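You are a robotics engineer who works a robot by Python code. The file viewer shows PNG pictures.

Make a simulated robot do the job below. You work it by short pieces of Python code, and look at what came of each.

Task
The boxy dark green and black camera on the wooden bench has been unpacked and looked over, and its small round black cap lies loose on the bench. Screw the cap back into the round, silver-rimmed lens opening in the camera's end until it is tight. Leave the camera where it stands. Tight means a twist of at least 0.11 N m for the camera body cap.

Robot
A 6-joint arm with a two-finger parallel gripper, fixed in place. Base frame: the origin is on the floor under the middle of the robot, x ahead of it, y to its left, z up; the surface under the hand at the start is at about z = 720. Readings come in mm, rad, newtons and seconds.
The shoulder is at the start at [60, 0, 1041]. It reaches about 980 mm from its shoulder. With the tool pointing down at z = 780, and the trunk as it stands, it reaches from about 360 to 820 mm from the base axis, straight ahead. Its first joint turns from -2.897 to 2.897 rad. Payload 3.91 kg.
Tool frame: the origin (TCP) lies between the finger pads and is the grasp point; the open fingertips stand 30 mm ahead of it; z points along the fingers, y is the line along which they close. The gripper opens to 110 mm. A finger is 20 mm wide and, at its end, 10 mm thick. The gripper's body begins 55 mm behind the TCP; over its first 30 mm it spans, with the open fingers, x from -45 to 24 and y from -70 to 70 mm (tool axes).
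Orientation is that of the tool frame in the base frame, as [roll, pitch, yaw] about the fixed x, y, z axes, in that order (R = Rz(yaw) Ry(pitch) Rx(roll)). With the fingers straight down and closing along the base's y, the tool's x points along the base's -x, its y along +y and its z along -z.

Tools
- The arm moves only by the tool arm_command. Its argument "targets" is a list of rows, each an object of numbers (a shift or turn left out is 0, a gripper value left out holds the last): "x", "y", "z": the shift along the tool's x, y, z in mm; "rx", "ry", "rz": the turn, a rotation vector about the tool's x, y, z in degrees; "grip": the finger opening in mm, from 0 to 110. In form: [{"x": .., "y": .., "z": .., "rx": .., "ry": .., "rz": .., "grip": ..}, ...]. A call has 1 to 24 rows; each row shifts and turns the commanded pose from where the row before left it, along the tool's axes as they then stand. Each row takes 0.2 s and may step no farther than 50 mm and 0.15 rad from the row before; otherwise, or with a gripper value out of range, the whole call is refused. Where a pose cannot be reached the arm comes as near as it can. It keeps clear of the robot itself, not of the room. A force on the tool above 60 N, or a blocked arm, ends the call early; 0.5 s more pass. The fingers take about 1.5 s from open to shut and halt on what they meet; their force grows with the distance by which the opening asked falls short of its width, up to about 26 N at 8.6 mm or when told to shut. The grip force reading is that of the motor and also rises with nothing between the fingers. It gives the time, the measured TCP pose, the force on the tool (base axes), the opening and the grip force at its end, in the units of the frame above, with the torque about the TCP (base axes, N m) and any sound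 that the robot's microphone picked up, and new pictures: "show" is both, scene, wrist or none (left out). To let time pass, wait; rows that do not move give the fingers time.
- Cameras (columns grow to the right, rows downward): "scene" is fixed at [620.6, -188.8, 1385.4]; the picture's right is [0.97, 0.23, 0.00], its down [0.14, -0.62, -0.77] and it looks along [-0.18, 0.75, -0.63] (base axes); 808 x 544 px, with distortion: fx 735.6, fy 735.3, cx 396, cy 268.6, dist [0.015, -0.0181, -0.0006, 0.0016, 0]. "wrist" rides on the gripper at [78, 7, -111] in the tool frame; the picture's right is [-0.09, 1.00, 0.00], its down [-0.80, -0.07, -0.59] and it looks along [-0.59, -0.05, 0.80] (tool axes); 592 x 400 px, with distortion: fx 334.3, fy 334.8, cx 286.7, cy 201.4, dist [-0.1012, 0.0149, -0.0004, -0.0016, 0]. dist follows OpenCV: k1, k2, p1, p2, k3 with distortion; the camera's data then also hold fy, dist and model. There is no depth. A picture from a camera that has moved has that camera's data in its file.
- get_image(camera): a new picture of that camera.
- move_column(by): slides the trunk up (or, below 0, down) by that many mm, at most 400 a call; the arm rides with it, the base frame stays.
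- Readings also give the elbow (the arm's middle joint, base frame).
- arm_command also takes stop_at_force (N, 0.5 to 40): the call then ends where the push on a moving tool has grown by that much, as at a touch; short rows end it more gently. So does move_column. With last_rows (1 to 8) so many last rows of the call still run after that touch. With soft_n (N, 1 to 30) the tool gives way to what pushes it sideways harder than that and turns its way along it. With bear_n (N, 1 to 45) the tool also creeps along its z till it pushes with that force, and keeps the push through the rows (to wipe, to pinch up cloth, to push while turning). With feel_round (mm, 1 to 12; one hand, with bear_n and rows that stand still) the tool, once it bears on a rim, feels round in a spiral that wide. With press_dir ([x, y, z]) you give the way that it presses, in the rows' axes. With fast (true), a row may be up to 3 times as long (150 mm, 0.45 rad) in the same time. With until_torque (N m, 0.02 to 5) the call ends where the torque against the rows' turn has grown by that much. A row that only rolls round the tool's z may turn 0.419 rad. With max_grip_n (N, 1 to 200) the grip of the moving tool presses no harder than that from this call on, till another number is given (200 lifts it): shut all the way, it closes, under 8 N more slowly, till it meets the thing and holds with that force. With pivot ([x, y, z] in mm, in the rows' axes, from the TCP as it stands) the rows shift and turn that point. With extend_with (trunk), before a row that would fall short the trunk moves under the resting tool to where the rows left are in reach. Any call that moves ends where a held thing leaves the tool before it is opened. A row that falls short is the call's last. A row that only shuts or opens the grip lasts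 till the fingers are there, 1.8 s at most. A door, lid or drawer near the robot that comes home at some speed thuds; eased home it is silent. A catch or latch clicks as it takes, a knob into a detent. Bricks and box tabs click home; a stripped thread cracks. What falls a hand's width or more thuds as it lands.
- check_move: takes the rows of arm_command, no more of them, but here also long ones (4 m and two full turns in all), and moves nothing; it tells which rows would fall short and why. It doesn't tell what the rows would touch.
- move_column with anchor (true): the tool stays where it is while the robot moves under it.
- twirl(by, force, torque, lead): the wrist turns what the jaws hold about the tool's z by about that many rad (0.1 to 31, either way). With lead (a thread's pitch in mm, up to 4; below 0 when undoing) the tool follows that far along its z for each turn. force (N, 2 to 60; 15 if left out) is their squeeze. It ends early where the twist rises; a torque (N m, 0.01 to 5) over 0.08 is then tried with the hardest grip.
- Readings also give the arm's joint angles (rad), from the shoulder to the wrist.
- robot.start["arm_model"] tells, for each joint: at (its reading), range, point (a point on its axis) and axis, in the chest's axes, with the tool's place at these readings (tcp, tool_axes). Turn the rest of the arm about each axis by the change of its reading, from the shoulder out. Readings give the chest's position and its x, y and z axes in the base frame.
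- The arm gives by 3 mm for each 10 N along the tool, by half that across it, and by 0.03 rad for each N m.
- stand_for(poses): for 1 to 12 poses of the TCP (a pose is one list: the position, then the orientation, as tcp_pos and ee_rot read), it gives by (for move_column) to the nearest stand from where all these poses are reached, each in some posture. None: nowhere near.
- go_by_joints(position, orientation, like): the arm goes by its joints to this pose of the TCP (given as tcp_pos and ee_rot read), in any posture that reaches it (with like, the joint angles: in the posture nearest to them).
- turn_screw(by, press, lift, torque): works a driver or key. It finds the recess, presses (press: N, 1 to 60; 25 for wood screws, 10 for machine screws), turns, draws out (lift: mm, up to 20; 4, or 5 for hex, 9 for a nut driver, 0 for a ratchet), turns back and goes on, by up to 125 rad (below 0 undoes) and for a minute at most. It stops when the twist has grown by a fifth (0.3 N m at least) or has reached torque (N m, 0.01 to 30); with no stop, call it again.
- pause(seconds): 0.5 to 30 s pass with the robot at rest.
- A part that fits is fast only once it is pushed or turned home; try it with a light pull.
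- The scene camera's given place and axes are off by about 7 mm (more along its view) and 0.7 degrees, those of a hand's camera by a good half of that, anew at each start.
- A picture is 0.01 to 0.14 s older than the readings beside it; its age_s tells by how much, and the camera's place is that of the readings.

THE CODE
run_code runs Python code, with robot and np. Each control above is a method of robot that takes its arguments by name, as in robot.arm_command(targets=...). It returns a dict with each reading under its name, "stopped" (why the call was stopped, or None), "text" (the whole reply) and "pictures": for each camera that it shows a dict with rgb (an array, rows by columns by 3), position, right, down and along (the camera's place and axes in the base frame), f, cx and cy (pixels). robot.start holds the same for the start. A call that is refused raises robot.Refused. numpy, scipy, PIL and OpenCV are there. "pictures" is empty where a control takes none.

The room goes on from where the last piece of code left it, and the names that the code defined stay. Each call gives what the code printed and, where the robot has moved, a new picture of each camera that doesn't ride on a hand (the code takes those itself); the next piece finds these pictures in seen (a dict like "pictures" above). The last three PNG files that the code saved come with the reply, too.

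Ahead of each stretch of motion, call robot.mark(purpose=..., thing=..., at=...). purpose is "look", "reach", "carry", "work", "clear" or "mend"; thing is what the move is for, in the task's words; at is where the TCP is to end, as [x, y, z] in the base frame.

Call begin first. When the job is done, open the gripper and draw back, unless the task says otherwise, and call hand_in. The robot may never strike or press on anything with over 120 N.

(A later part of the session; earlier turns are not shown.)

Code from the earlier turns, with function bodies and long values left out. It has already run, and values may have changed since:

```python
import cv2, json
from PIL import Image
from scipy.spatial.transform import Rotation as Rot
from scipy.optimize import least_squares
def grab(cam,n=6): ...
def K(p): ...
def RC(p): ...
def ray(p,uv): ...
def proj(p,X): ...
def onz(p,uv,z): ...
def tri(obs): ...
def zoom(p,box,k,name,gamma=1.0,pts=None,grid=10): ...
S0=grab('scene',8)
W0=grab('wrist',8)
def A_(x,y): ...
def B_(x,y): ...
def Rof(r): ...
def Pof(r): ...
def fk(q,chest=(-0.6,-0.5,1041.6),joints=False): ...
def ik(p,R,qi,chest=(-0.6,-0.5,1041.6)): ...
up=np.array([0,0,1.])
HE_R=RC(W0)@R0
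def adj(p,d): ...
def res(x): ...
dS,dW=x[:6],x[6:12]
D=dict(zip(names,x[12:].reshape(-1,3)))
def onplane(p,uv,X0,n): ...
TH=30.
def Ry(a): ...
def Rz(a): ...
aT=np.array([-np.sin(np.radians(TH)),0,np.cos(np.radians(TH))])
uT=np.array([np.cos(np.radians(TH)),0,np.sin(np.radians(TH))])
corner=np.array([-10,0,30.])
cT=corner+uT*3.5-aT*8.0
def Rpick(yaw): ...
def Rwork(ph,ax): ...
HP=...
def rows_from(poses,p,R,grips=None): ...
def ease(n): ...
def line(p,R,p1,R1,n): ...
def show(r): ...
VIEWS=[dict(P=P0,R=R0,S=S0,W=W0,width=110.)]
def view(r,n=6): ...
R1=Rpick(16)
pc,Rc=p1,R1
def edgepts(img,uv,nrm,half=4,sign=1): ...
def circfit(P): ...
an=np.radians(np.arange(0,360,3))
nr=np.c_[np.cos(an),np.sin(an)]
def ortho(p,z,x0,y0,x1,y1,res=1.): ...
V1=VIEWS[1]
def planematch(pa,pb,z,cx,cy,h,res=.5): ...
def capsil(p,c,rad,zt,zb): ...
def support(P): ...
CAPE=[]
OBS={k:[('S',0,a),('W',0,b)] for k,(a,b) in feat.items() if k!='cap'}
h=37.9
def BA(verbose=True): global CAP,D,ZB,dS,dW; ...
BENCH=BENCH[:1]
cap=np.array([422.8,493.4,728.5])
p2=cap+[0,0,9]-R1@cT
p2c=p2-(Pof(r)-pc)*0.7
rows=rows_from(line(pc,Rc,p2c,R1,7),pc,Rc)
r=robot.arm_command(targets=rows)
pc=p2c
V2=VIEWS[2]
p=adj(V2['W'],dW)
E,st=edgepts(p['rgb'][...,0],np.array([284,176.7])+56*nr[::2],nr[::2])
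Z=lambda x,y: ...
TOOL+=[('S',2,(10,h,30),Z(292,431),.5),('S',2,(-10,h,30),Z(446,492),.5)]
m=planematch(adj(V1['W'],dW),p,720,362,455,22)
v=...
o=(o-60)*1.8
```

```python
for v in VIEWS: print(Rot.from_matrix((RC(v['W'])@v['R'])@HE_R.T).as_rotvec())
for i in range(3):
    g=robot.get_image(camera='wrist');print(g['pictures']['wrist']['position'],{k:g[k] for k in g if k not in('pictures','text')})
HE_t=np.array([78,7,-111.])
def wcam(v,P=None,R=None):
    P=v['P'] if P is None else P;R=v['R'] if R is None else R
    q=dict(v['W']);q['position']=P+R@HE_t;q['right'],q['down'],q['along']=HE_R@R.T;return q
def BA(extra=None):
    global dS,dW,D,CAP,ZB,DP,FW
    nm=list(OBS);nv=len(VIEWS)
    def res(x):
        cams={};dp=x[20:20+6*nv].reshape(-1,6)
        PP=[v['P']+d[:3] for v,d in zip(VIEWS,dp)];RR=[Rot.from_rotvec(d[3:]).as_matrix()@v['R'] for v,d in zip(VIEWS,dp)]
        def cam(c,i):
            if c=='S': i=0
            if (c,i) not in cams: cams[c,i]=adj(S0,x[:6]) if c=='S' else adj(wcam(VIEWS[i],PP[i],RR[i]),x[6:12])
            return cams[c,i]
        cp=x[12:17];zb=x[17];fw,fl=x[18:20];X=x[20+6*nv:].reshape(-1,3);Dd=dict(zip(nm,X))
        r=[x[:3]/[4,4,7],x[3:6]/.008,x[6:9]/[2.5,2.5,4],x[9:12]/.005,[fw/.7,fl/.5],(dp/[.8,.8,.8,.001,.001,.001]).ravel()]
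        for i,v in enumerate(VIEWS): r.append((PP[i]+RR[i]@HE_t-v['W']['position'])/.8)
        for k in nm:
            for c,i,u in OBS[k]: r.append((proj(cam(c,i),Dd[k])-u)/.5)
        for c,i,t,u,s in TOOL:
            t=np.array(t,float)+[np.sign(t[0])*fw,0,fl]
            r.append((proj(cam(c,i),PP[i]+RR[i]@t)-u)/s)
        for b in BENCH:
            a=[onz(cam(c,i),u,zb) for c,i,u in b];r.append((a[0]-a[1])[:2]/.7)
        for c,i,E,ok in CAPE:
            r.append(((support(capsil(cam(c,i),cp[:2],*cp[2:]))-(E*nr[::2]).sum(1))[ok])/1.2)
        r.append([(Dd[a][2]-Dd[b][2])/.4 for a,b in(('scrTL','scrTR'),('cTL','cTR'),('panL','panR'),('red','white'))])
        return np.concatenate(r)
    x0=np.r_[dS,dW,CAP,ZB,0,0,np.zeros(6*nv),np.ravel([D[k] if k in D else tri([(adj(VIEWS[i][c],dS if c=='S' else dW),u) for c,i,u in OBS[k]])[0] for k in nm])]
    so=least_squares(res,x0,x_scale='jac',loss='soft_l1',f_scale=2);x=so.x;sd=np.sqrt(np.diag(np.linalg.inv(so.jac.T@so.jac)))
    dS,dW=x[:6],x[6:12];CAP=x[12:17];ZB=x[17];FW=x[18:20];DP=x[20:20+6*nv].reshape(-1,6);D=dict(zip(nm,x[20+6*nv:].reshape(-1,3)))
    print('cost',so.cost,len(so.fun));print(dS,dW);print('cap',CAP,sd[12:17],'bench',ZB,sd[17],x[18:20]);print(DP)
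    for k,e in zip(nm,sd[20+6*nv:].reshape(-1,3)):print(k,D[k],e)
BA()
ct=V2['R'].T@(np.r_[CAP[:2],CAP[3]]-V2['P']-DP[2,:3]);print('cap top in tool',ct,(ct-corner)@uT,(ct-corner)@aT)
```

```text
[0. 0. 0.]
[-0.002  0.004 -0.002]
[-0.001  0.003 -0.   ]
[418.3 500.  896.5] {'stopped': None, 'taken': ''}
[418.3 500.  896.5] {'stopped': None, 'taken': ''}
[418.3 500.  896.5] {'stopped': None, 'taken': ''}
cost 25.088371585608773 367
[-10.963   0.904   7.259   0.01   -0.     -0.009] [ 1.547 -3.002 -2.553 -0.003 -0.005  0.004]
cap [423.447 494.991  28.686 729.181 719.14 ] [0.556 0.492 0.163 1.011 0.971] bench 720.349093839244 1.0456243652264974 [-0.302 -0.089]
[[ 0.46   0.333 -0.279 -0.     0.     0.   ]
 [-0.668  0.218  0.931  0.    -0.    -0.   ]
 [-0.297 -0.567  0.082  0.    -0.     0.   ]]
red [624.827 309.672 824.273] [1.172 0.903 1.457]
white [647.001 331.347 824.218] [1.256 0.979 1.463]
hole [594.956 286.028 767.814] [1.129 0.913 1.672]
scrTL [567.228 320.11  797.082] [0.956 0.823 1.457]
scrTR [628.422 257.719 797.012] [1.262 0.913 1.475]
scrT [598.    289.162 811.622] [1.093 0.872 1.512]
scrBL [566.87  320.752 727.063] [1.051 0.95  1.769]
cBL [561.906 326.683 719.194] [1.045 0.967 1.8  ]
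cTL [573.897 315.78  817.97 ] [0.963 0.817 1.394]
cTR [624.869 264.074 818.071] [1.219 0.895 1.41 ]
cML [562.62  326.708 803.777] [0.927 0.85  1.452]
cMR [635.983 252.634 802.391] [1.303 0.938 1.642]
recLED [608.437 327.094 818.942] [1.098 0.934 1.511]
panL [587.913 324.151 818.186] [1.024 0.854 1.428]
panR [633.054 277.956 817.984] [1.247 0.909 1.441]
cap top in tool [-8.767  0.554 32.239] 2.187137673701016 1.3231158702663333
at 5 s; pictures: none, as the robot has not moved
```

```python
p3=pc+R1@(-1.2*uT+np.array([0,.4,0])+9.0*aT)
robot.mark(purpose='reach',thing='small round black cap',at=list(map(float,p3)))
r=robot.arm_command(targets=rows_from(line(pc,Rc,p3,R1,3),pc,Rc,[68,None,None]),stop_at_force=4);show(r);print(p3)
if r['stopped'] is None:
    pc=p3
    r=robot.arm_command(targets=[{'grip':0}],max_grip_n=20);show(r)
v=view(r)
zoom(v['W'],(170,100,400,260),5,'a.png',0.7)
zoom(v['S'],(340,245,430,345),10,'b.png',0.6)
```

```text
{'stopped': None, 'time': 6.1, 'tcp_pos': [432.3, 497.9, 751.4], 'ee_rot': [-3.138, -0.524, -2.862], 'wrist_force': [-0.2, 0.8, 0.4], 'wrist_torque': [0.01, 0.0, 0.03], 'width': 67.8, 'gripper_force': 0.2, 'joint angles': [-0.84, 1.257, 0.0, 0.981, 0.274, 1.368, 0.442], "joints allow a turn about the tool's z of": [2.443, -3.316], 'chest position': [-0.6, -0.5, 1041.6]}
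[432.713 497.396 752.377]
{'stopped': None, 'time': 7.1, 'tcp_pos': [432.7, 498.2, 751.3], 'ee_rot': [-3.136, -0.524, -2.862], 'wrist_force': [-1.1, 0.5, 0.6], 'mean force': [0.19, 0.03, 0.38], 'wrist_torque': [-0.02, -0.02, -0.02], 'width': 56.4, 'gripper_force': 17.6, 'joint angles': [-0.84, 1.258, 0.0, 0.977, 0.274, 1.37, 0.442], "joints allow a turn about the tool's z of": [2.443, -3.316], 'chest position': [-0.5, -0.5, 1041.6]}
at 7 s; pictures: scene, a.png, b.png
```

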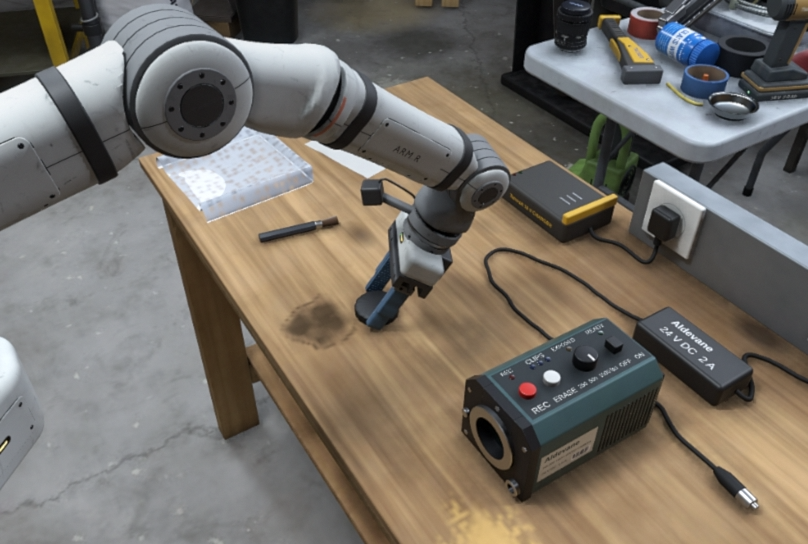

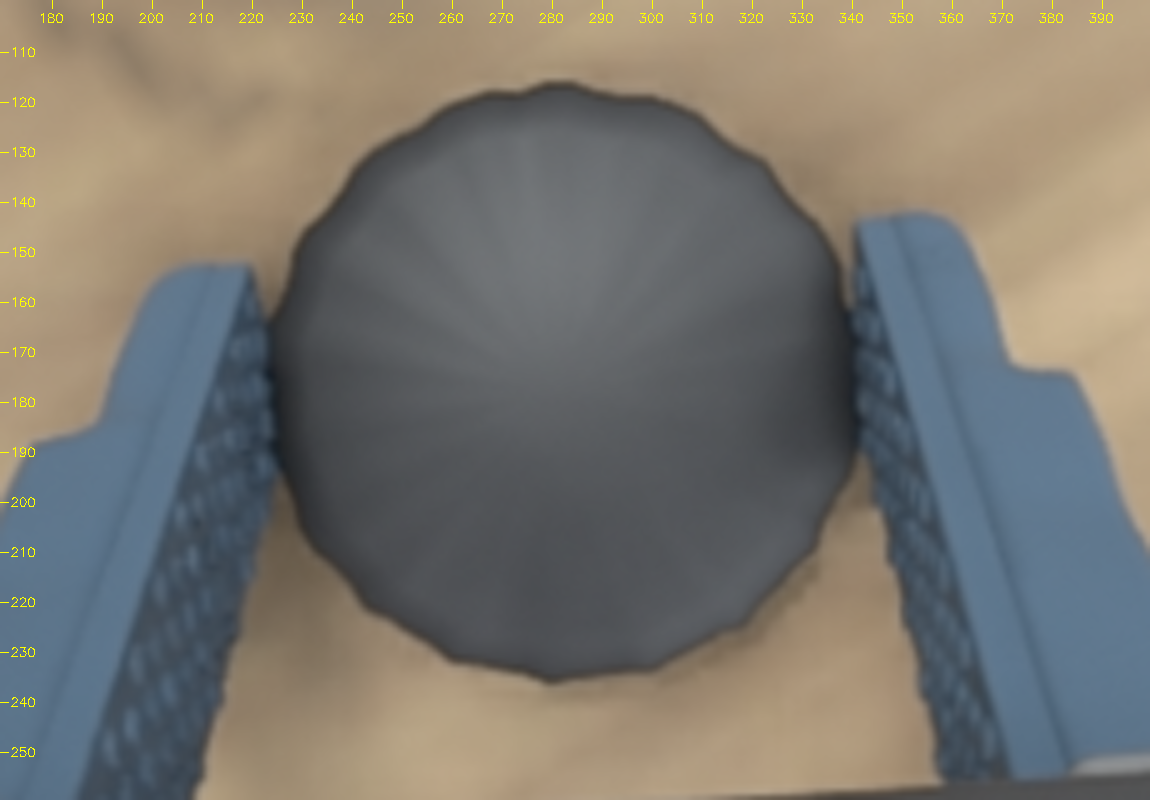

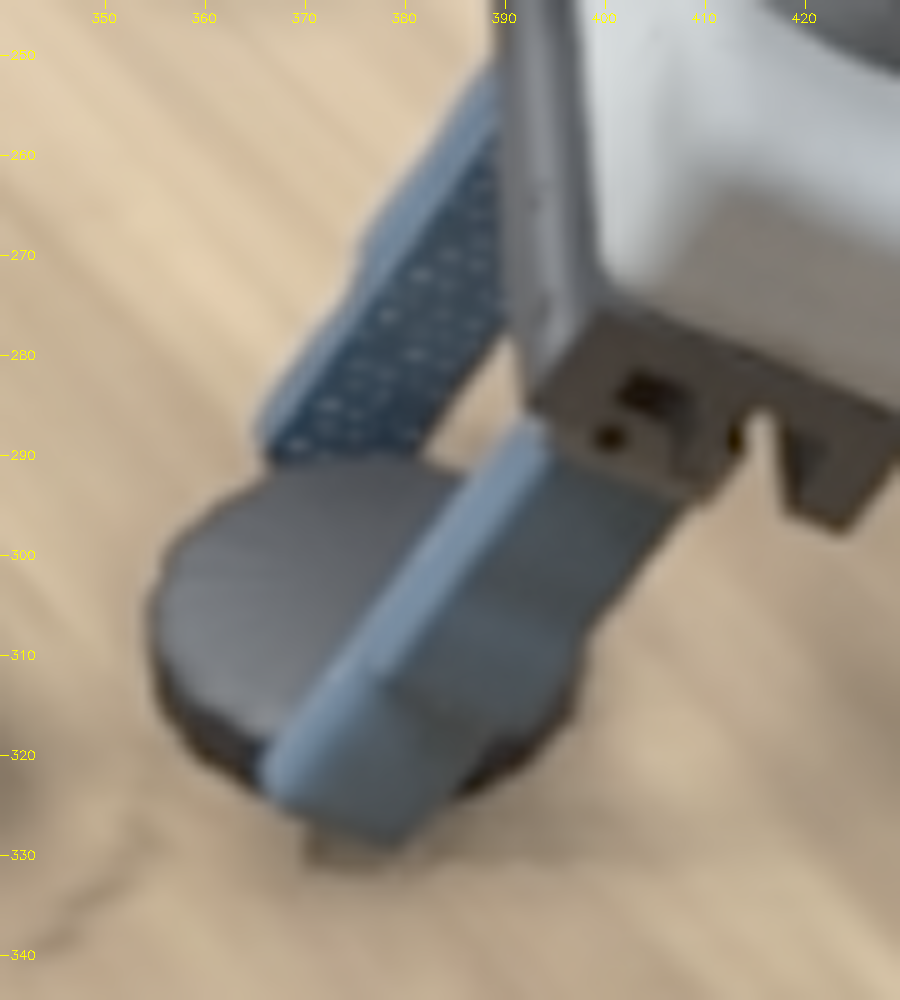

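```python
V3=VIEWS[3]
def capcirc(v,c0=(282,176),r0=60):
    sel=np.abs(nr[:,1])>0.3
    E,st=edgepts(v['W']['rgb'][...,0],(np.array(c0)+r0*nr)[sel],nr[sel]);c,f=circfit(E);return c,f.std()
c3,_=capcirc(V3);print(c3,_)
Wt=adj(wcam(V3,np.zeros(3),np.eye(3)),dW)   # hand camera in the tool frame
aH=V3['R'].T@np.array([0,0,-1.])             # held cap's axis in the tool
def cap_in_tool(c):
    ds=ray(Wt,c[:2]+c[2]*nr);Q=ds/(ds@aH)[:,None];m=Q.mean(0);k=CAP[2]/np.linalg.norm(Q-m,axis=1).mean()
    return Wt['position']+m*k
cH=cap_in_tool(c3);print('cap top in tool',cH,(cH-corner)@uT,(cH-corner)@aT,aH)
yaw=np.radians(44.4);ax=np.array([np.cos(yaw),np.sin(yaw),0]);lf=np.cross(up,ax);H=D['hole'].copy()
def Rwork(ph,ax):
    Rc_=Rot.from_rotvec(np.cross(aH,aT)).as_matrix()
    return np.c_[-up,np.cross(ax,-up),ax]@Rz(ph)@Ry(TH)@Rc_
PH0=-52
Rb=Rwork(PH0,ax);cb=H-ax*75+up*6
qa=ik(pc,Rc,r['joint angles'])[0];qb=ik(cb-Rb@cH,Rb,[-.5,1,0,2.3,.1,-1.4,-1])[0];print(qa,qb)
ca=pc+Rc@cH
B=[ca,ca+up*110,cb+lf*120-ax*30+up*40,cb]
poses=[];q=qa.copy()
for s in ease(24):
    c=(1-s)**3*B[0]+3*s*(1-s)**2*B[1]+3*s*s*(1-s)*B[2]+s**3*B[3]
    u=s*s/(s+.08)*1.08
    qq=qa+(qb-qa)*u
    def f(x):
        z=qq.copy();z[[0,1,3]]=x;p,R=fk(z);return p+R@cH-c
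    qq[[0,1,3]]=least_squares(f,q[[0,1,3]]).x;q=qq
    p,R=fk(q);R=Rot.from_matrix(R).as_matrix();poses.append((p,R))
    X=p+HP@R.T;L=np.c_[(X-H)@ax,(X-H)@lf,X[:,2]]
    dist=np.linalg.norm(np.maximum(0,np.maximum(np.array([-3,-54,700])-L,L-np.array([200,54,840]))),axis=1).min()
    print(q,c.round(0),round(X[:,2].min()),round(dist))
rows=rows_from(poses,pc,Rc)
print([round(np.radians(np.linalg.norm([w_['rx'],w_['ry'],w_['rz']])),3) for w_ in rows])
print(robot.check_move(targets=rows)['text'])
```

```text
[282.389 176.035  59.723] 0.5391236676793093
cap top in tool [-3.134  0.106 24.677] 3.2849143173967703 -8.042867085230242 [-0.5    0.005  0.866]
[-0.84   1.259  0.     0.977  0.275  1.368  0.441] [-0.517  1.041  0.     2.326  0.165 -1.484 -0.936]
[-0.84   1.255  0.     0.98   0.275  1.367  0.441] [423. 495. 731.] 723 121
[-0.84   1.239  0.     0.999  0.274  1.356  0.435] [423. 495. 736.] 728 120
[-0.84   1.206  0.     1.043  0.273  1.322  0.419] [424. 494. 743.] 734 120
[-0.84   1.155  0.     1.115  0.271  1.259  0.388] [424. 492. 752.] 742 119
[-0.84   1.09   0.     1.211  0.267  1.167  0.344] [424. 488. 761.] 751 119
[-0.839  1.016  0.     1.325  0.263  1.05   0.287] [425. 482. 772.] 760 119
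[-0.836  0.937  0.     1.45   0.257  0.913  0.221] [426. 473. 781.] 769 116
[-0.832  0.859  0.     1.581  0.251  0.758  0.147] [427. 461. 790.] 777 110
[-0.826  0.786  0.     1.713  0.245  0.59   0.066] [430. 446. 797.] 785 102
[-0.817  0.723  0.     1.843  0.238  0.413 -0.02 ] [433. 429. 802.] 790 95
[-0.805  0.672  0.     1.964  0.231  0.229 -0.109] [437. 409. 806.] 794 91
[-0.789  0.639  0.     2.076  0.224  0.041 -0.2  ] [443. 388. 808.] 797 86
[-0.768  0.624  0.     2.173  0.216 -0.148 -0.291] [450. 367. 808.] 794 71
[-0.743  0.628  0.     2.253  0.209 -0.335 -0.381] [458. 345. 806.] 788 59
[-0.715  0.651  0.     2.316  0.202 -0.517 -0.469] [467. 324. 804.] 781 54
[-0.684  0.69   0.     2.36   0.195 -0.691 -0.553] [477. 305. 800.] 773 55
[-0.652  0.74   0.     2.387  0.189 -0.855 -0.632] [487. 287. 796.] 765 59
[-0.621  0.798  0.     2.398  0.183 -1.005 -0.705] [498. 272. 791.] 757 63
[-0.592  0.858  0.     2.395  0.178 -1.14  -0.77 ] [509. 260. 787.] 750 64
[-0.566  0.915  0.     2.383  0.173 -1.257 -0.827] [519. 250. 782.] 743 65
[-0.546  0.966  0.     2.365  0.17  -1.352 -0.872] [528. 243. 779.] 738 65
[-0.53   1.006  0.     2.346  0.167 -1.423 -0.907] [535. 238. 776.] 735 65
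[-0.521  1.032  0.     2.332  0.165 -1.468 -0.929] [540. 235. 774.] 732 64
[-0.517  1.041  0.     2.326  0.165 -1.484 -0.936] [541. 234. 774.] 731 64
[np.float64(0.001), np.float64(0.01), np.float64(0.028), np.float64(0.05), np.float64(0.073), np.float64(0.093), np.float64(0.11), np.float64(0.123), np.float64(0.133), np.float64(0.139), np.float64(0.141), np.float64(0.141), np.float64(0.139), np.float64(0.135), np.float64(0.13), np.float64(0.124), np.float64(0.118), np.float64(0.111), np.float64(0.102), np.float64(0.092), np.float64(0.078), np.float64(0.061), np.float64(0.039), np.float64(0.014)]
every row is in reach
at 7 s; pictures: scene
```

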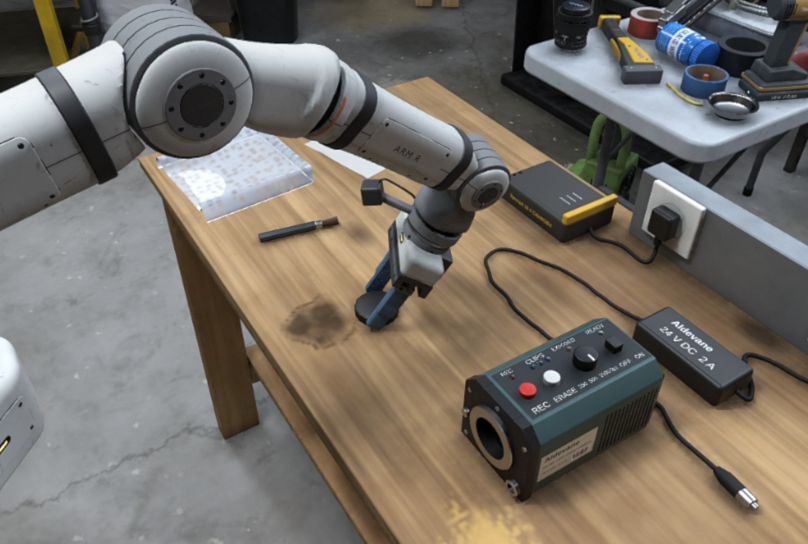

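```python
def carry_pose(s):
    c=(1-s)**3*B[0]+3*s*(1-s)**2*B[1]+3*s*s*(1-s)*B[2]+s**3*B[3]
    qq=qa+(qb-qa)*(s*s/(s+.08)*1.08)
    def f(x):
        z=qq.copy();z[[0,1,3]]=x;p,R=fk(z);return p+R@cH-c
    qq[[0,1,3]]=least_squares(f,qq[[0,1,3]]).x
    p,R=fk(qq);return p,Rot.from_matrix(R).as_matrix(),qq
SE=0.86
pl=[carry_pose(s*SE) for s in ease(23)]
print([round(a[2][5],2) for a in pl])
poses=[a[:2] for a in pl];rows=rows_from(poses,pc,Rc)
t=robot.check_move(targets=rows)['text'];print(t)
if 'every row' in t:
    robot.mark(purpose='carry',thing='small round black cap',at=list(map(float,H-ax*10-Rb@cH)))
    r=robot.arm_command(targets=rows);show(r);pc,Rc=poses[-1];print(pc,Rot.from_matrix(Rc).as_euler('xyz'))
    v=view(r);print(capcirc(v))
    zoom(v['W'],(0,0,592,400),2,'a.png',0.6,grid=50)
    zoom(v['S'],(300,300,560,520),5,'b.png',0.6,grid=20)
```

```text
[np.float64(1.37), np.float64(1.36), np.float64(1.33), np.float64(1.27), np.float64(1.19), np.float64(1.08), np.float64(0.96), np.float64(0.81), np.float64(0.66), np.float64(0.5), np.float64(0.34), np.float64(0.17), np.float64(-0.0), np.float64(-0.17), np.float64(-0.32), np.float64(-0.47), np.float64(-0.61), np.float64(-0.74), np.float64(-0.84), np.float64(-0.93), np.float64(-1.0), np.float64(-1.04), np.float64(-1.06)]
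every row is in reach
{'stopped': None, 'time': 12.0, 'tcp_pos': [484.1, 257.3, 801.1], 'ee_rot': [-2.346, 0.654, -1.689], 'wrist_force': [-0.1, -0.1, -1.4], 'wrist_torque': [0.0, 0.01, -0.01], 'width': 56.4, 'gripper_force': 17.2, 'joint angles': [-0.609, 0.819, 0.0, 2.4, 0.18, -1.056, -0.733], "joints allow a turn about the tool's z of": [3.665, -2.269], 'chest position': [-0.6, -0.5, 1041.6]}
[483.392 256.711 801.316] [-2.35   0.657 -1.693]
(array([282.748, 176.224,  59.151]), np.float64(1.5690423551060706))
at 12 s; pictures: scene, a.png, b.png
```

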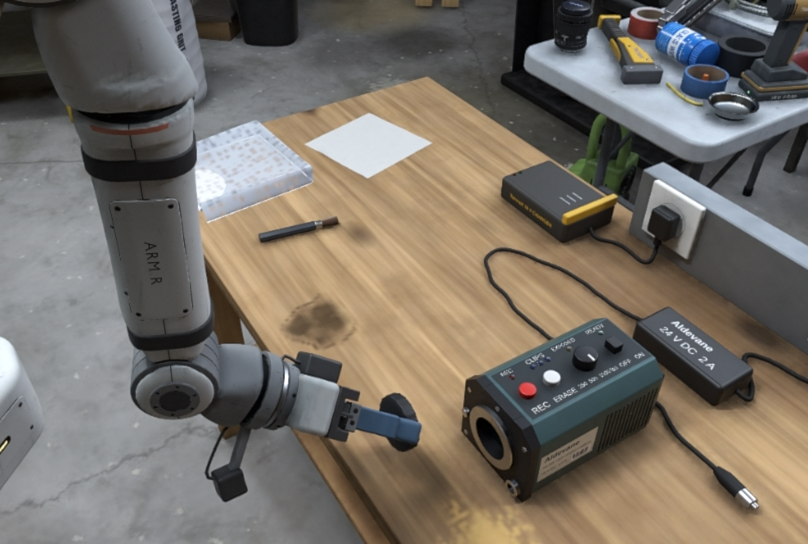

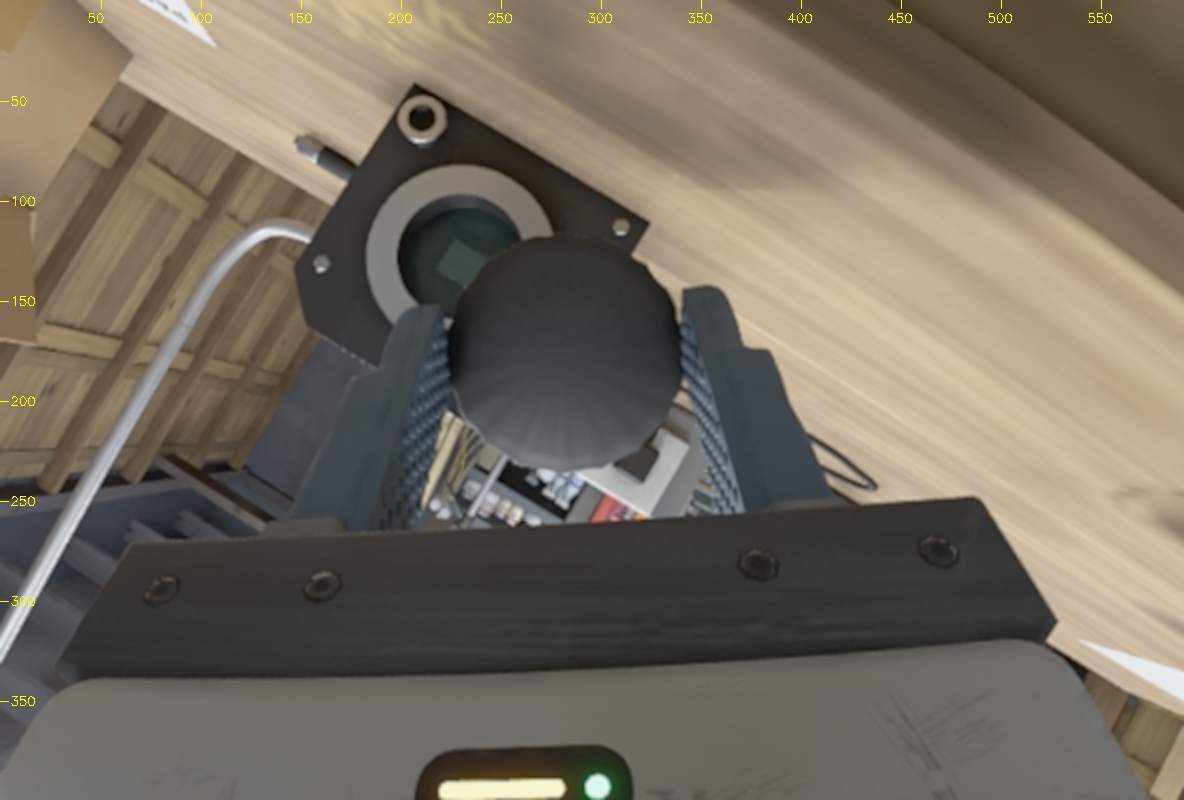

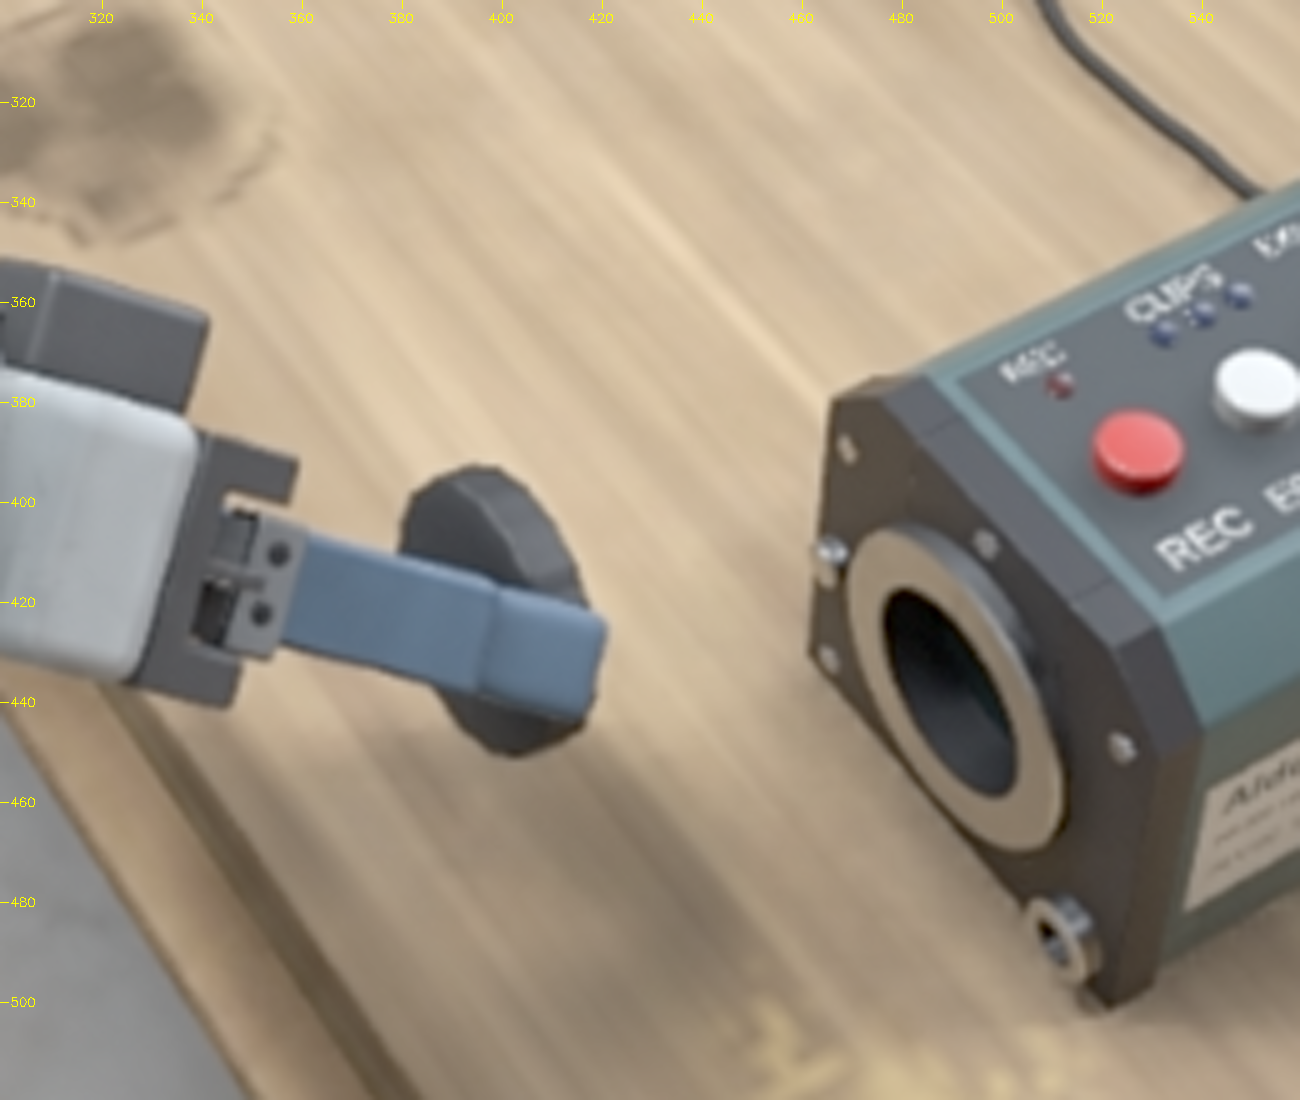

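```python
V4=VIEWS[4]
def blob(p,uv,rad=5):
    g=p['rgb'].mean(2);uv=np.array(uv,float)
    Y,X=np.mgrid[:g.shape[0],:g.shape[1]]
    for _ in range(5):
        d=np.hypot(X-uv[0],Y-uv[1]);bg=np.median(g[(d>rad)&(d<rad+1.5)]);m=d<=rad
        hi=np.percentile(g[m],70);w_=np.clip((g[m]-bg)/(hi-bg),0,1);uv=np.array([(X[m]*w_).sum(),(Y[m]*w_).sum()])/w_.sum()
    return uv
OBS['scrTR'].append(('W',4,blob(V4['W'],(160.3,131.7))));OBS['scrBL'].append(('W',4,blob(V4['W'],(310,113.7))))
OBS.pop('hole')
RING=np.r_[H,np.radians(44.4),35,22.5]
def ringpts(g,rad,a=an[::2]):
    x_=np.array([np.cos(g[3]),np.sin(g[3]),0]);l=np.cross(up,x_)
    return g[:3]+rad*(np.cos(a)[:,None]*l+np.sin(a)[:,None]*up)
def ringedges(c,i,k,half=2.5,thr=6,mask=None,shift=(0,0),img=None):
    p=adj(VIEWS[i]['S'],dS) if c=='S' else adj(wcam(VIEWS[i]),dW)
    U=proj(p,ringpts(RING,RING[k]))+shift;T_=np.roll(U,-1,0)-np.roll(U,1,0);N=np.c_[T_[:,1],-T_[:,0]];N/=np.linalg.norm(N,axis=1)[:,None]
    N*=np.sign(((U-U.mean(0))*N).sum(1))[:,None]
    E,st=edgepts(p['rgb'][...,0],U,N,half,-1 if k==4 else 1);ok=st>thr
    if mask is not None: ok&=mask(E)
    return (c,i,k,E,N,ok)
m4=lambda E:(np.hypot(E[:,0]-282.5,E[:,1]-176)>64)&((E[:,1]<147)|((E[:,0]<194)&(E[:,1]<158)))
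RE=[ringedges(c,i,k,4 if i==4 else 2,mask=m4 if i==4 else None) for c,i in(('S',0),('W',0),('W',4)) for k in(4,5)]
zoom(V4['W'],(140,30,340,200),6,'a.png',0.6,np.vstack([e[3][e[5]] for e in RE[4:]]+[OBS['scrTR'][-1][2],OBS['scrBL'][-1][2]]))
S=adj(S0,dS)
def cap3d(P,R,c=None,a=None,L=10,rad=None):
    c=cH if c is None else c;a=aH if a is None else a;rad=CAP[2] if rad is None else rad
    e1=np.cross(a,[0,1,0]);e1/=np.linalg.norm(e1);e2=np.cross(a,e1)
    Q=np.vstack([c+a*l+rad*(nr[:,:1]*e1+nr[:,1:]*e2) for l in(0,L)]);return P+Q@R.T
zoom(V4['S'],(365,380,525,480),8,'b.png',0.6,np.vstack([proj(S,cap3d(V4['P'],V4['R']))[::2]]+[e[3][e[5]] for e in RE[:2]]))
zoom(W0,(280,145,360,225),8,'c.png',0.6,np.vstack([e[3][e[5]] for e in RE[2:4]]))
print('rail corners',onplane(Wt,[(65,272),(488,247.5)],np.array([0,0,-55.]),up))
print('rail back',onplane(Wt,[(25,332),(529,311)],np.array([20,0,-55.]),np.array([1.,0,0])))
```

```text
rail corners [[ 22.288 -53.98  -55.   ]
 [ 22.515  53.614 -55.   ]]
rail back [[ 20.    -56.782 -71.464]
 [ 20.     55.606 -71.986]]
at 12 s; pictures: a.png, b.png, c.png
```

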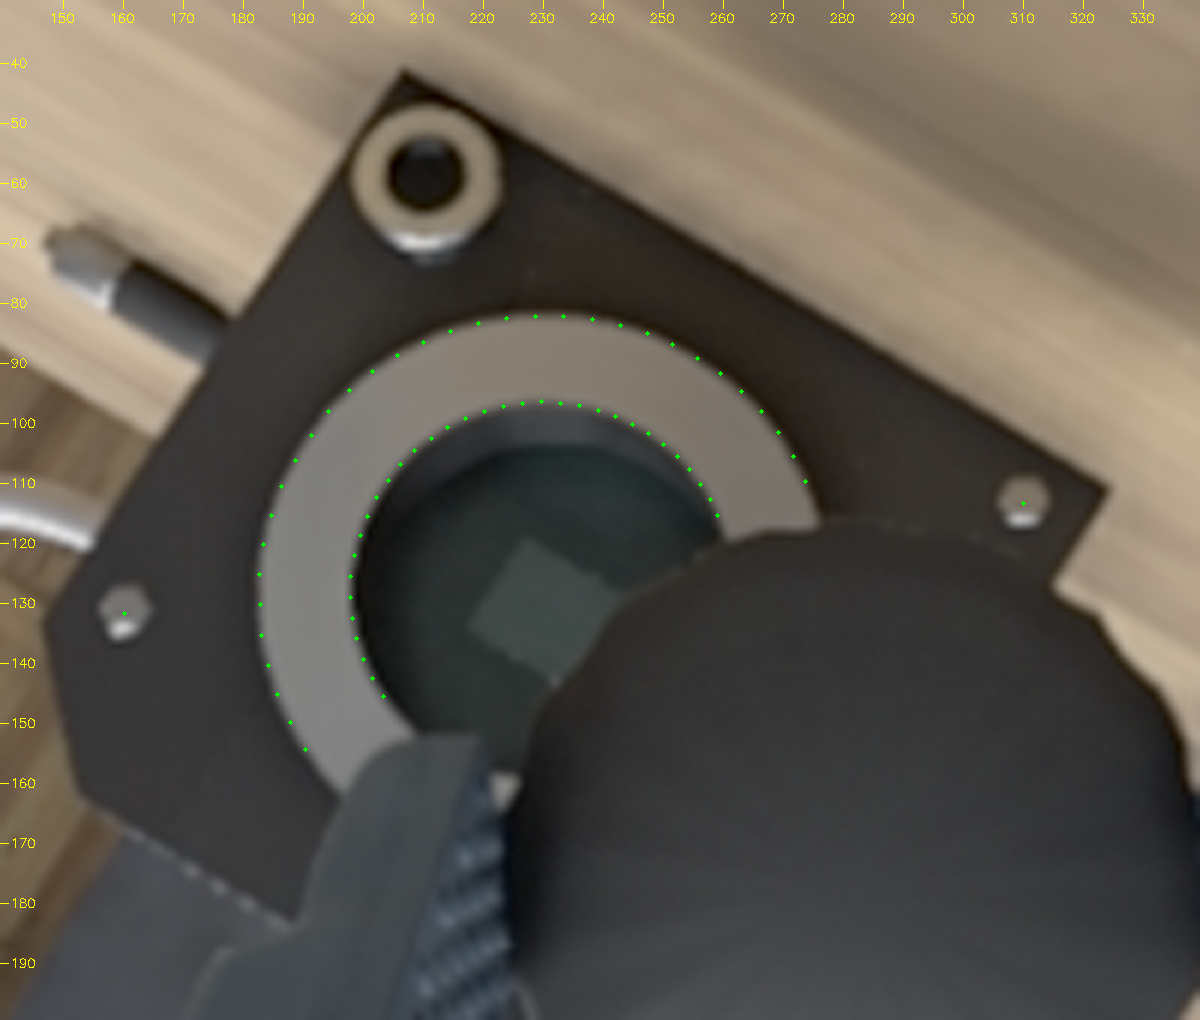

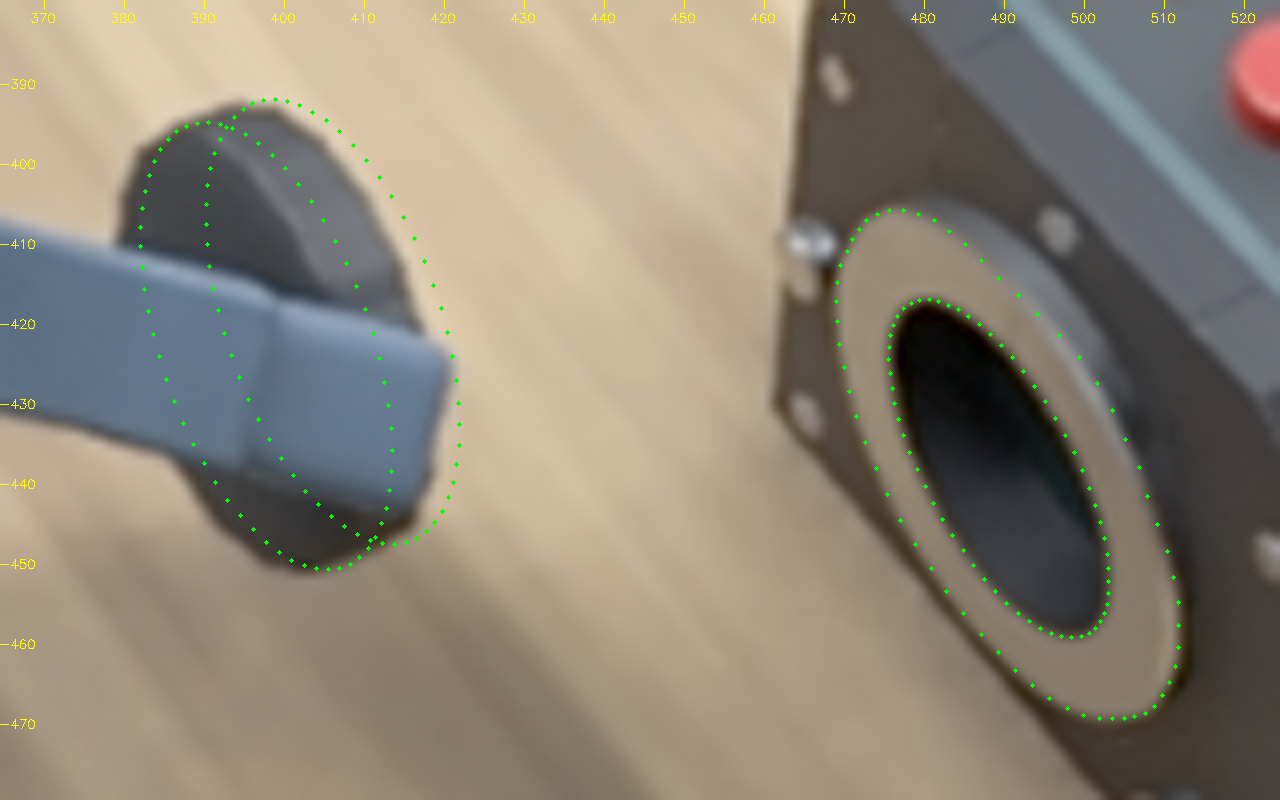

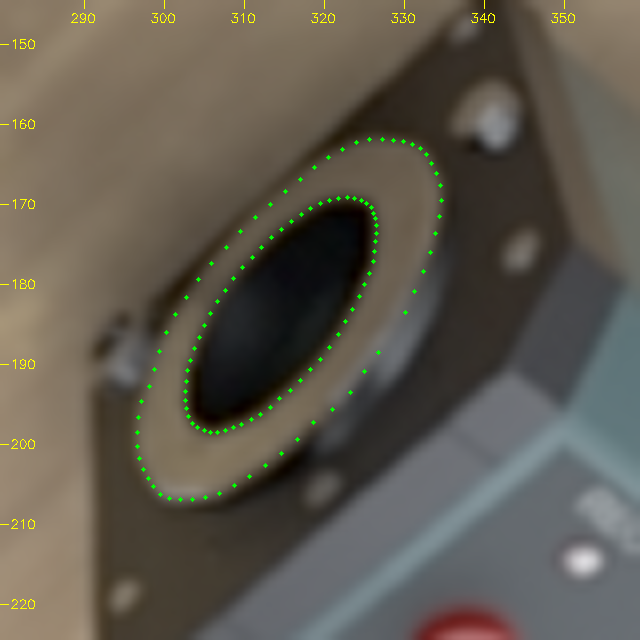

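```python
hw=28.2
F=[(x,-hw-y,30) for x in(-10,10) for y in(0,10)]+[(x,-56,z) for x in(-22,22) for z in(-55,-72)]
zoom(V4['S'],(315,375,430,460),12,'a.png',0.6,proj(S,V4['P']+np.array(F)@V4['R'].T))
def dark(p,uv,rad=2.6):
    g=p['rgb'].mean(2);uv=np.array(uv,float);Y,X=np.mgrid[:g.shape[0],:g.shape[1]]
    for _ in range(5):
        d=np.hypot(X-uv[0],Y-uv[1]);m=d<=rad;bg=np.percentile(g[m],90);w_=np.clip(bg-g[m],0,None);uv=np.array([(X[m]*w_).sum(),(Y[m]*w_).sum()])/w_.sum()
    return uv
FS={0:[(269.3,241),(284.2,243.2)],1:[(399.2,242.6),(407.6,246.3)],2:[(399.8,288),(407.9,291.2)],3:[(400.5,288.3)],4:[(351.9,422.4),(355.5,410.3)]}
for i in FS:
    FS[i]=[dark(VIEWS[i]['S'],u,3.5 if i==0 else 2.8 if i==4 else 2.3) for u in FS[i]]
    v=VIEWS[i]
    print(i,FS[i],[(v['R'].T@(onplane(S,u,v['P']+v['R']@[0,-v['width']/2-14,0],v['R'][:,1])-v['P'])) for u in FS[i]])
```

```text
0 [array([269.361, 241.106]), array([284.425, 243.598])] [array([  5.517, -69.   , -46.6  ]), array([ -5.552, -69.   , -46.256])]
1 [array([399.248, 242.713]), array([407.558, 246.331])] [array([  4.8 , -51.9 , -47.39]), array([ -6.09 , -51.9  , -47.194])]
2 [array([399.879, 288.006]), array([408.063, 291.265])] [array([  4.288, -51.9  , -45.461]), array([ -7.023, -51.9  , -45.382])]
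3 [array([400.621, 288.159])] [array([  3.929, -42.2  , -46.05 ])]
4 [array([351.693, 422.384]), array([355.203, 410.517])] [array([  6.274, -42.2  , -49.08 ]), array([ -4.669, -42.2  , -48.846])]
at 12 s; pictures: a.png
```

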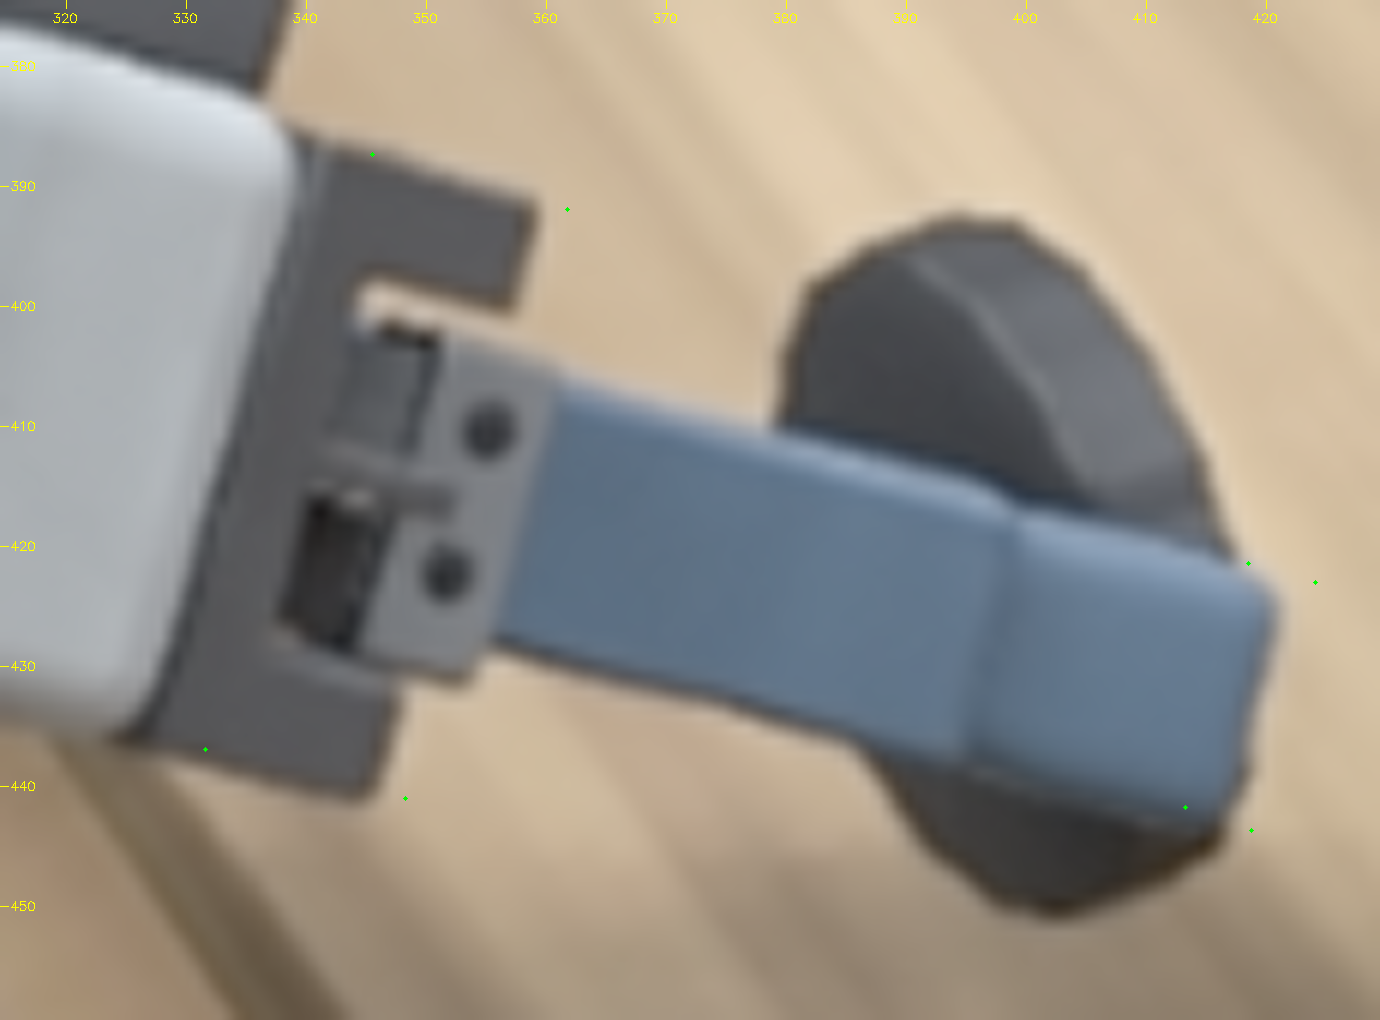

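```python
def heldedges(i,shift,mask,half=2.5):
    v=VIEWS[i];U=proj(adj(S0,dS),cap3d(v['P'],v['R']))+shift
    hull=cv2.convexHull(U.astype(np.float32))[:,0].astype(float);hull=np.vstack([hull,hull[:1]])
    L=np.r_[0,np.cumsum(np.linalg.norm(np.diff(hull,axis=0),axis=1))];t=np.arange(0,L[-1],2.)
    U=np.c_[np.interp(t,L,hull[:,0]),np.interp(t,L,hull[:,1])];T_=np.roll(U,-1,0)-np.roll(U,1,0);N=np.c_[T_[:,1],-T_[:,0]];N/=np.linalg.norm(N,axis=1)[:,None]
    N*=np.sign(((U-U.mean(0))*N).sum(1))[:,None]
    E,st=edgepts(v['S']['rgb'][...,0],U,N,half);ok=(st>12)&mask(E);return ('S',i,E[ok],N[ok])
HELD=[heldedges(4,(-2.5,0),lambda E:(E[:,1]<408+(E[:,0]-379)*.28)|(E[:,1]>438.5+(E[:,0]-385)*.25))]
sel=np.abs(nr[:,1])>0.3
E,st=edgepts(V3['W']['rgb'][...,0],(c3[:2]+c3[2]*nr)[sel],nr[sel]);HELD.append(('W',3,E[::2],nr[sel][::2]))
Z=lambda x,y:(315+x/12-.5,375+y/12-.5)
Z2=lambda x,y:(340+x/12-.5,245+y/12-.5)
RAIL=[('S',4,(-1,-1),Z(541,203)),('S',4,(1,-1),Z(373,808)),('S',2,(1,-1),Z2(612,418)),('S',2,(-1,-1),Z2(1008,582)),('S',0,(1,-1),(240+87/6-.5,100+705/6-.5)),('S',0,(-1,-1),(240+451/6-.5,100+757/6-.5))]
HC=np.r_[cH,0,0];GP=np.array([5.5,14,-47,22,55,-55.])
def sup2(U,E,N): return (U@N.T).max(0)-(E*N).sum(1)
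def BA():
    global dS,dW,D,CAP,ZB,DP,FW,RING,HC,GP,aF
    nm=list(OBS);nv=len(VIEWS);o=37
    def res(x):
        cams={};dp=x[o:o+6*nv].reshape(-1,6)
        PP=[v['P']+d[:3] for v,d in zip(VIEWS,dp)];RR=[Rot.from_rotvec(d[3:]).as_matrix()@v['R'] for v,d in zip(VIEWS,dp)]
        def cam(c,i):
            if c=='S': i=0
            if (c,i) not in cams: cams[c,i]=adj(S0,x[:6]) if c=='S' else adj(wcam(VIEWS[i],PP[i],RR[i]),x[6:12])
            return cams[c,i]
        cp=x[12:17];zb=x[17];fw,fl=x[18:20];g=x[20:26];hc=x[26:31];gp=x[31:37];X=x[o+6*nv:].reshape(-1,3);Dd=dict(zip(nm,X))
        r=[x[:3]/[4,4,7],x[3:6]/.008,x[6:9]/[2.5,2.5,4],x[9:12]/.005,[fw/.7,fl/.5],(dp/[.8,.8,.8,.002,.002,.002]).ravel(),hc[3:]/[.01,.03],[(gp[5]+55)/.7]]
        for i,v in enumerate(VIEWS): r.append((PP[i]+RR[i]@HE_t-v['W']['position'])/.9)
        for k in nm:
            for c,i,u in OBS[k]: r.append((proj(cam(c,i),Dd[k])-u)/.5)
        for c,i,t,u,s in TOOL:
            t=np.array(t,float)+[np.sign(t[0])*fw,0,fl];r.append((proj(cam(c,i),PP[i]+RR[i]@t)-u)/s)
        for i in FS:
            for sg,u in zip((1,-1),FS[i]): r.append((proj(cam('S',i),PP[i]+RR[i]@[sg*gp[0],-VIEWS[i]['width']/2-gp[1],gp[2]])-u)/.35)
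        for c,i,sg,u in RAIL: r.append((proj(cam(c,i),PP[i]+RR[i]@(gp[3:]*[sg[0],sg[1],1]))-u)/.7)
        for b in BENCH:
            a=[onz(cam(c,i),u,zb) for c,i,u in b];r.append((a[0]-a[1])[:2]/.7)
        for c,i,E,ok in CAPE: r.append(sup2(capsil(cam(c,i),cp[:2],*cp[2:]),E,nr[::2])[ok]/1.2)
        for c,i,k,E,N,ok in RE: r.append(sup2(proj(cam(c,i),ringpts(g,g[k],an)),E,N)[ok]/1.0)
        a=Rot.from_rotvec(hc[3]*uT+[0,hc[4],0]).apply(aH)
        for c,i,E,N in HELD: r.append(sup2(proj(cam(c,i),cap3d(PP[i],RR[i],hc[:3],a,cp[3]-cp[4],cp[2])),E,N)/1.2)
        r.append([((PP[3]+RR[3]@hc[:3])[2]-cp[3])/.3])
        r.append([(Dd[a][2]-Dd[b][2])/.4 for a,b in(('scrTL','scrTR'),('cTL','cTR'),('panL','panR'),('red','white'))])
        x_=np.array([np.cos(g[3]),np.sin(g[3]),0])
        r.append([(Dd[a]-Dd[b])@x_/.3 for a,b in(('scrTL','scrTR'),('scrBL','scrTR'),('cTL','cTR'),('panL','panR'),('cML','cMR'))])
        return np.concatenate(r)
    x0=np.r_[dS,dW,CAP,ZB,FW,RING,HC,GP,np.zeros(6*nv),np.ravel([D[k] for k in nm])]
    so=least_squares(res,x0,x_scale='jac',loss='soft_l1',f_scale=2,max_nfev=10);x=so.x;sd=np.sqrt(np.diag(np.linalg.inv(so.jac.T@so.jac)))
    dS,dW=x[:6],x[6:12];CAP=x[12:17];ZB=x[17];FW=x[18:20];RING=x[20:26];HC=x[26:31];GP=x[31:37];DP=x[o:o+6*nv].reshape(-1,6);D=dict(zip(nm,x[o+6*nv:].reshape(-1,3)))
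    print('cost',so.cost,len(so.fun));print(dS,dW);print('cap',CAP,sd[12:17],'bench',ZB,sd[17],FW);print(DP)
    print('ring',RING,np.degrees(RING[3]),sd[20:26]);print('held',HC,sd[26:31],(HC[:3]-corner)@uT,(HC[:3]-corner)@aT);print('gp',GP)
    for k in('scrTL','scrTR','scrBL','scrT','cBL'):print(k,D[k])
BA()
```

```text
cost 58.639971312039734 825
[-11.985   0.272   7.955   0.01   -0.002  -0.003] [ 1.345 -3.332 -3.226  0.001 -0.006  0.004]
cap [424.223 495.188  28.644 729.996 719.973] [0.436 0.477 0.124 0.704 0.679] bench 720.454457244696 0.9399246460542827 [-0.293 -0.545]
[[ 0.625  0.389 -0.435  0.    -0.     0.002]
 [-0.411  0.211  0.932 -0.    -0.     0.001]
 [ 0.15  -0.49   0.086  0.    -0.    -0.   ]
 [ 0.562 -0.519  0.464  0.     0.001  0.   ]
 [-0.77  -0.154  0.248 -0.     0.     0.   ]]
ring [595.644 286.441 769.838   0.781  34.448  22.914] 44.754838386393324 [0.643 0.558 0.718 0.004 0.147 0.129]
held [-3.023  0.027 23.349 -0.001  0.009] [0.313 0.229 0.569 0.009 0.016] 2.7169390570615364 -9.248044868584751
gp [  5.504  16.447 -48.655  22.589  54.956 -55.078]
scrTL [567.966 320.68  798.348]
scrTR [629.435 258.681 798.259]
scrBL [567.946 320.815 728.73 ]
scrT [598.681 289.772 813.125]
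cBL [563.022 327.31  720.571]
at 12 s; pictures: none, as the robot has not moved
```

```python
H=RING[:3].copy();yaw=RING[3];ax=np.array([np.cos(yaw),np.sin(yaw),0]);lf=np.cross(up,ax);cH=HC[:3].copy()
HP=np.array([(x,y,30) for x in(-10,10) for y in(-43,43)]+[(x,y,-55) for x in(-23,23) for y in(-55.5,55.5)]+[(x,y,z) for x in(-25,25) for y in(-60,60) for z in(-72,-105)]+[(-45,y,z) for y in(-20,20) for z in(-60,-105)],float)
def pose_at(gap,ph,off=0):
    R=Rwork(ph,ax);return H+off-ax*(10+gap)-R@cH,R
for ph in(-60,-30,0,30,60):
    p,R=pose_at(0,ph);print(ph,(p+HP@R.T)[:,2].min(),ik(p,R,r['joint angles'])[0],(p+R@[78,7,-105]-H)@ax)
PH0=-60
pe,Re=pose_at(7,PH0);c0=pc+Rc@cH;ce=pe+Re@cH
Bz=[c0,c0+np.array([20,-22,-6.]),ce-ax*45,ce];rv=Rot.from_matrix(Rc.T@Re).as_rotvec();poses=[]
for s in ease(13):
    c=(1-s)**3*Bz[0]+3*s*(1-s)**2*Bz[1]+3*s*s*(1-s)*Bz[2]+s**3*Bz[3]
    R=Rc@Rot.from_rotvec(rv*(1-(1-s)**1.6)).as_matrix();poses.append((c-R@cH,R))
    print(((c-H)@np.c_[ax,lf,up]).round(1),(poses[-1][0]+HP@R.T)[:,2].min().round(1))
robot.mark(purpose='carry',thing='small round black cap',at=list(map(float,pose_at(0,PH0)[0])))
r=robot.arm_command(targets=rows_from(poses,pc,Rc));show(r);pc,Rc=poses[-1];print(pc,Rot.from_matrix(Rc).as_euler('xyz'))
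v=view(r)
Wv=adj(wcam(v),dW);S=adj(S0,dS)
zoom(v['W'],(160,60,420,280),5,'a.png',0.6,np.vstack([proj(Wv,ringpts(RING,RING[4]))]+[proj(Wv,D[k]) for k in('scrTL','scrTR','scrBL','scrT')]),grid=20)
zoom(v['S'],(400,370,550,510),8,'b.png',0.6)
```

```text
-60 725.3179452520936 [-0.579  1.081  0.     2.134  0.26  -1.392 -1.086] -161.63227274184715
-30 735.7032558240284 [-0.477  0.972  0.     2.164 -0.019 -1.119 -0.587] -161.6322727418471
0 755.2350339369481 [-0.348  0.939  0.     2.124 -0.449 -0.976  0.039] -161.63227274184712
30 735.6803331024834 [-0.232  0.99   0.     2.028 -0.877 -1.039  0.694] -161.63227274184706
60 725.278156982886 [-0.155  1.104  0.     1.904 -1.123 -1.254  1.234] -161.63227274184706
[-80.7  51.1  20. ] 753.6
[-80.6  47.   19.1] 751.8
[-80.   40.9  17.5] 748.9
[-78.2  33.7  15.2] 745.3
[-74.8  26.   12.5] 741.2
[-69.5  18.6   9.4] 737.1
[-62.3  12.    6.4] 733.2
[-53.5   6.9   3.9] 730.0
[-43.7   3.3   1.9] 727.7
[-33.9   1.2   0.7] 726.2
[-25.3   0.3   0.2] 725.5
[-19.3   0.    0. ] 725.3
[-17.   0.   0.] 725.3
{'stopped': None, 'time': 15.0, 'tcp_pos': [562.5, 265.2, 773.8], 'ee_rot': [-1.851, 0.457, -1.382], 'wrist_force': [0.2, -0.3, 0.4], 'wrist_torque': [0.0, -0.05, -0.02], 'width': 56.4, 'gripper_force': 17.2, 'joint angles': [-0.574, 1.08, 0.0, 2.154, 0.253, -1.41, -1.075], "joints allow a turn about the tool's z of": [4.014, -1.92], 'chest position': [-0.4, -0.5, 1041.6]}
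[562.586 264.776 774.303] [-1.848  0.45  -1.379]
at 15 s; pictures: scene, a.png, b.png
```

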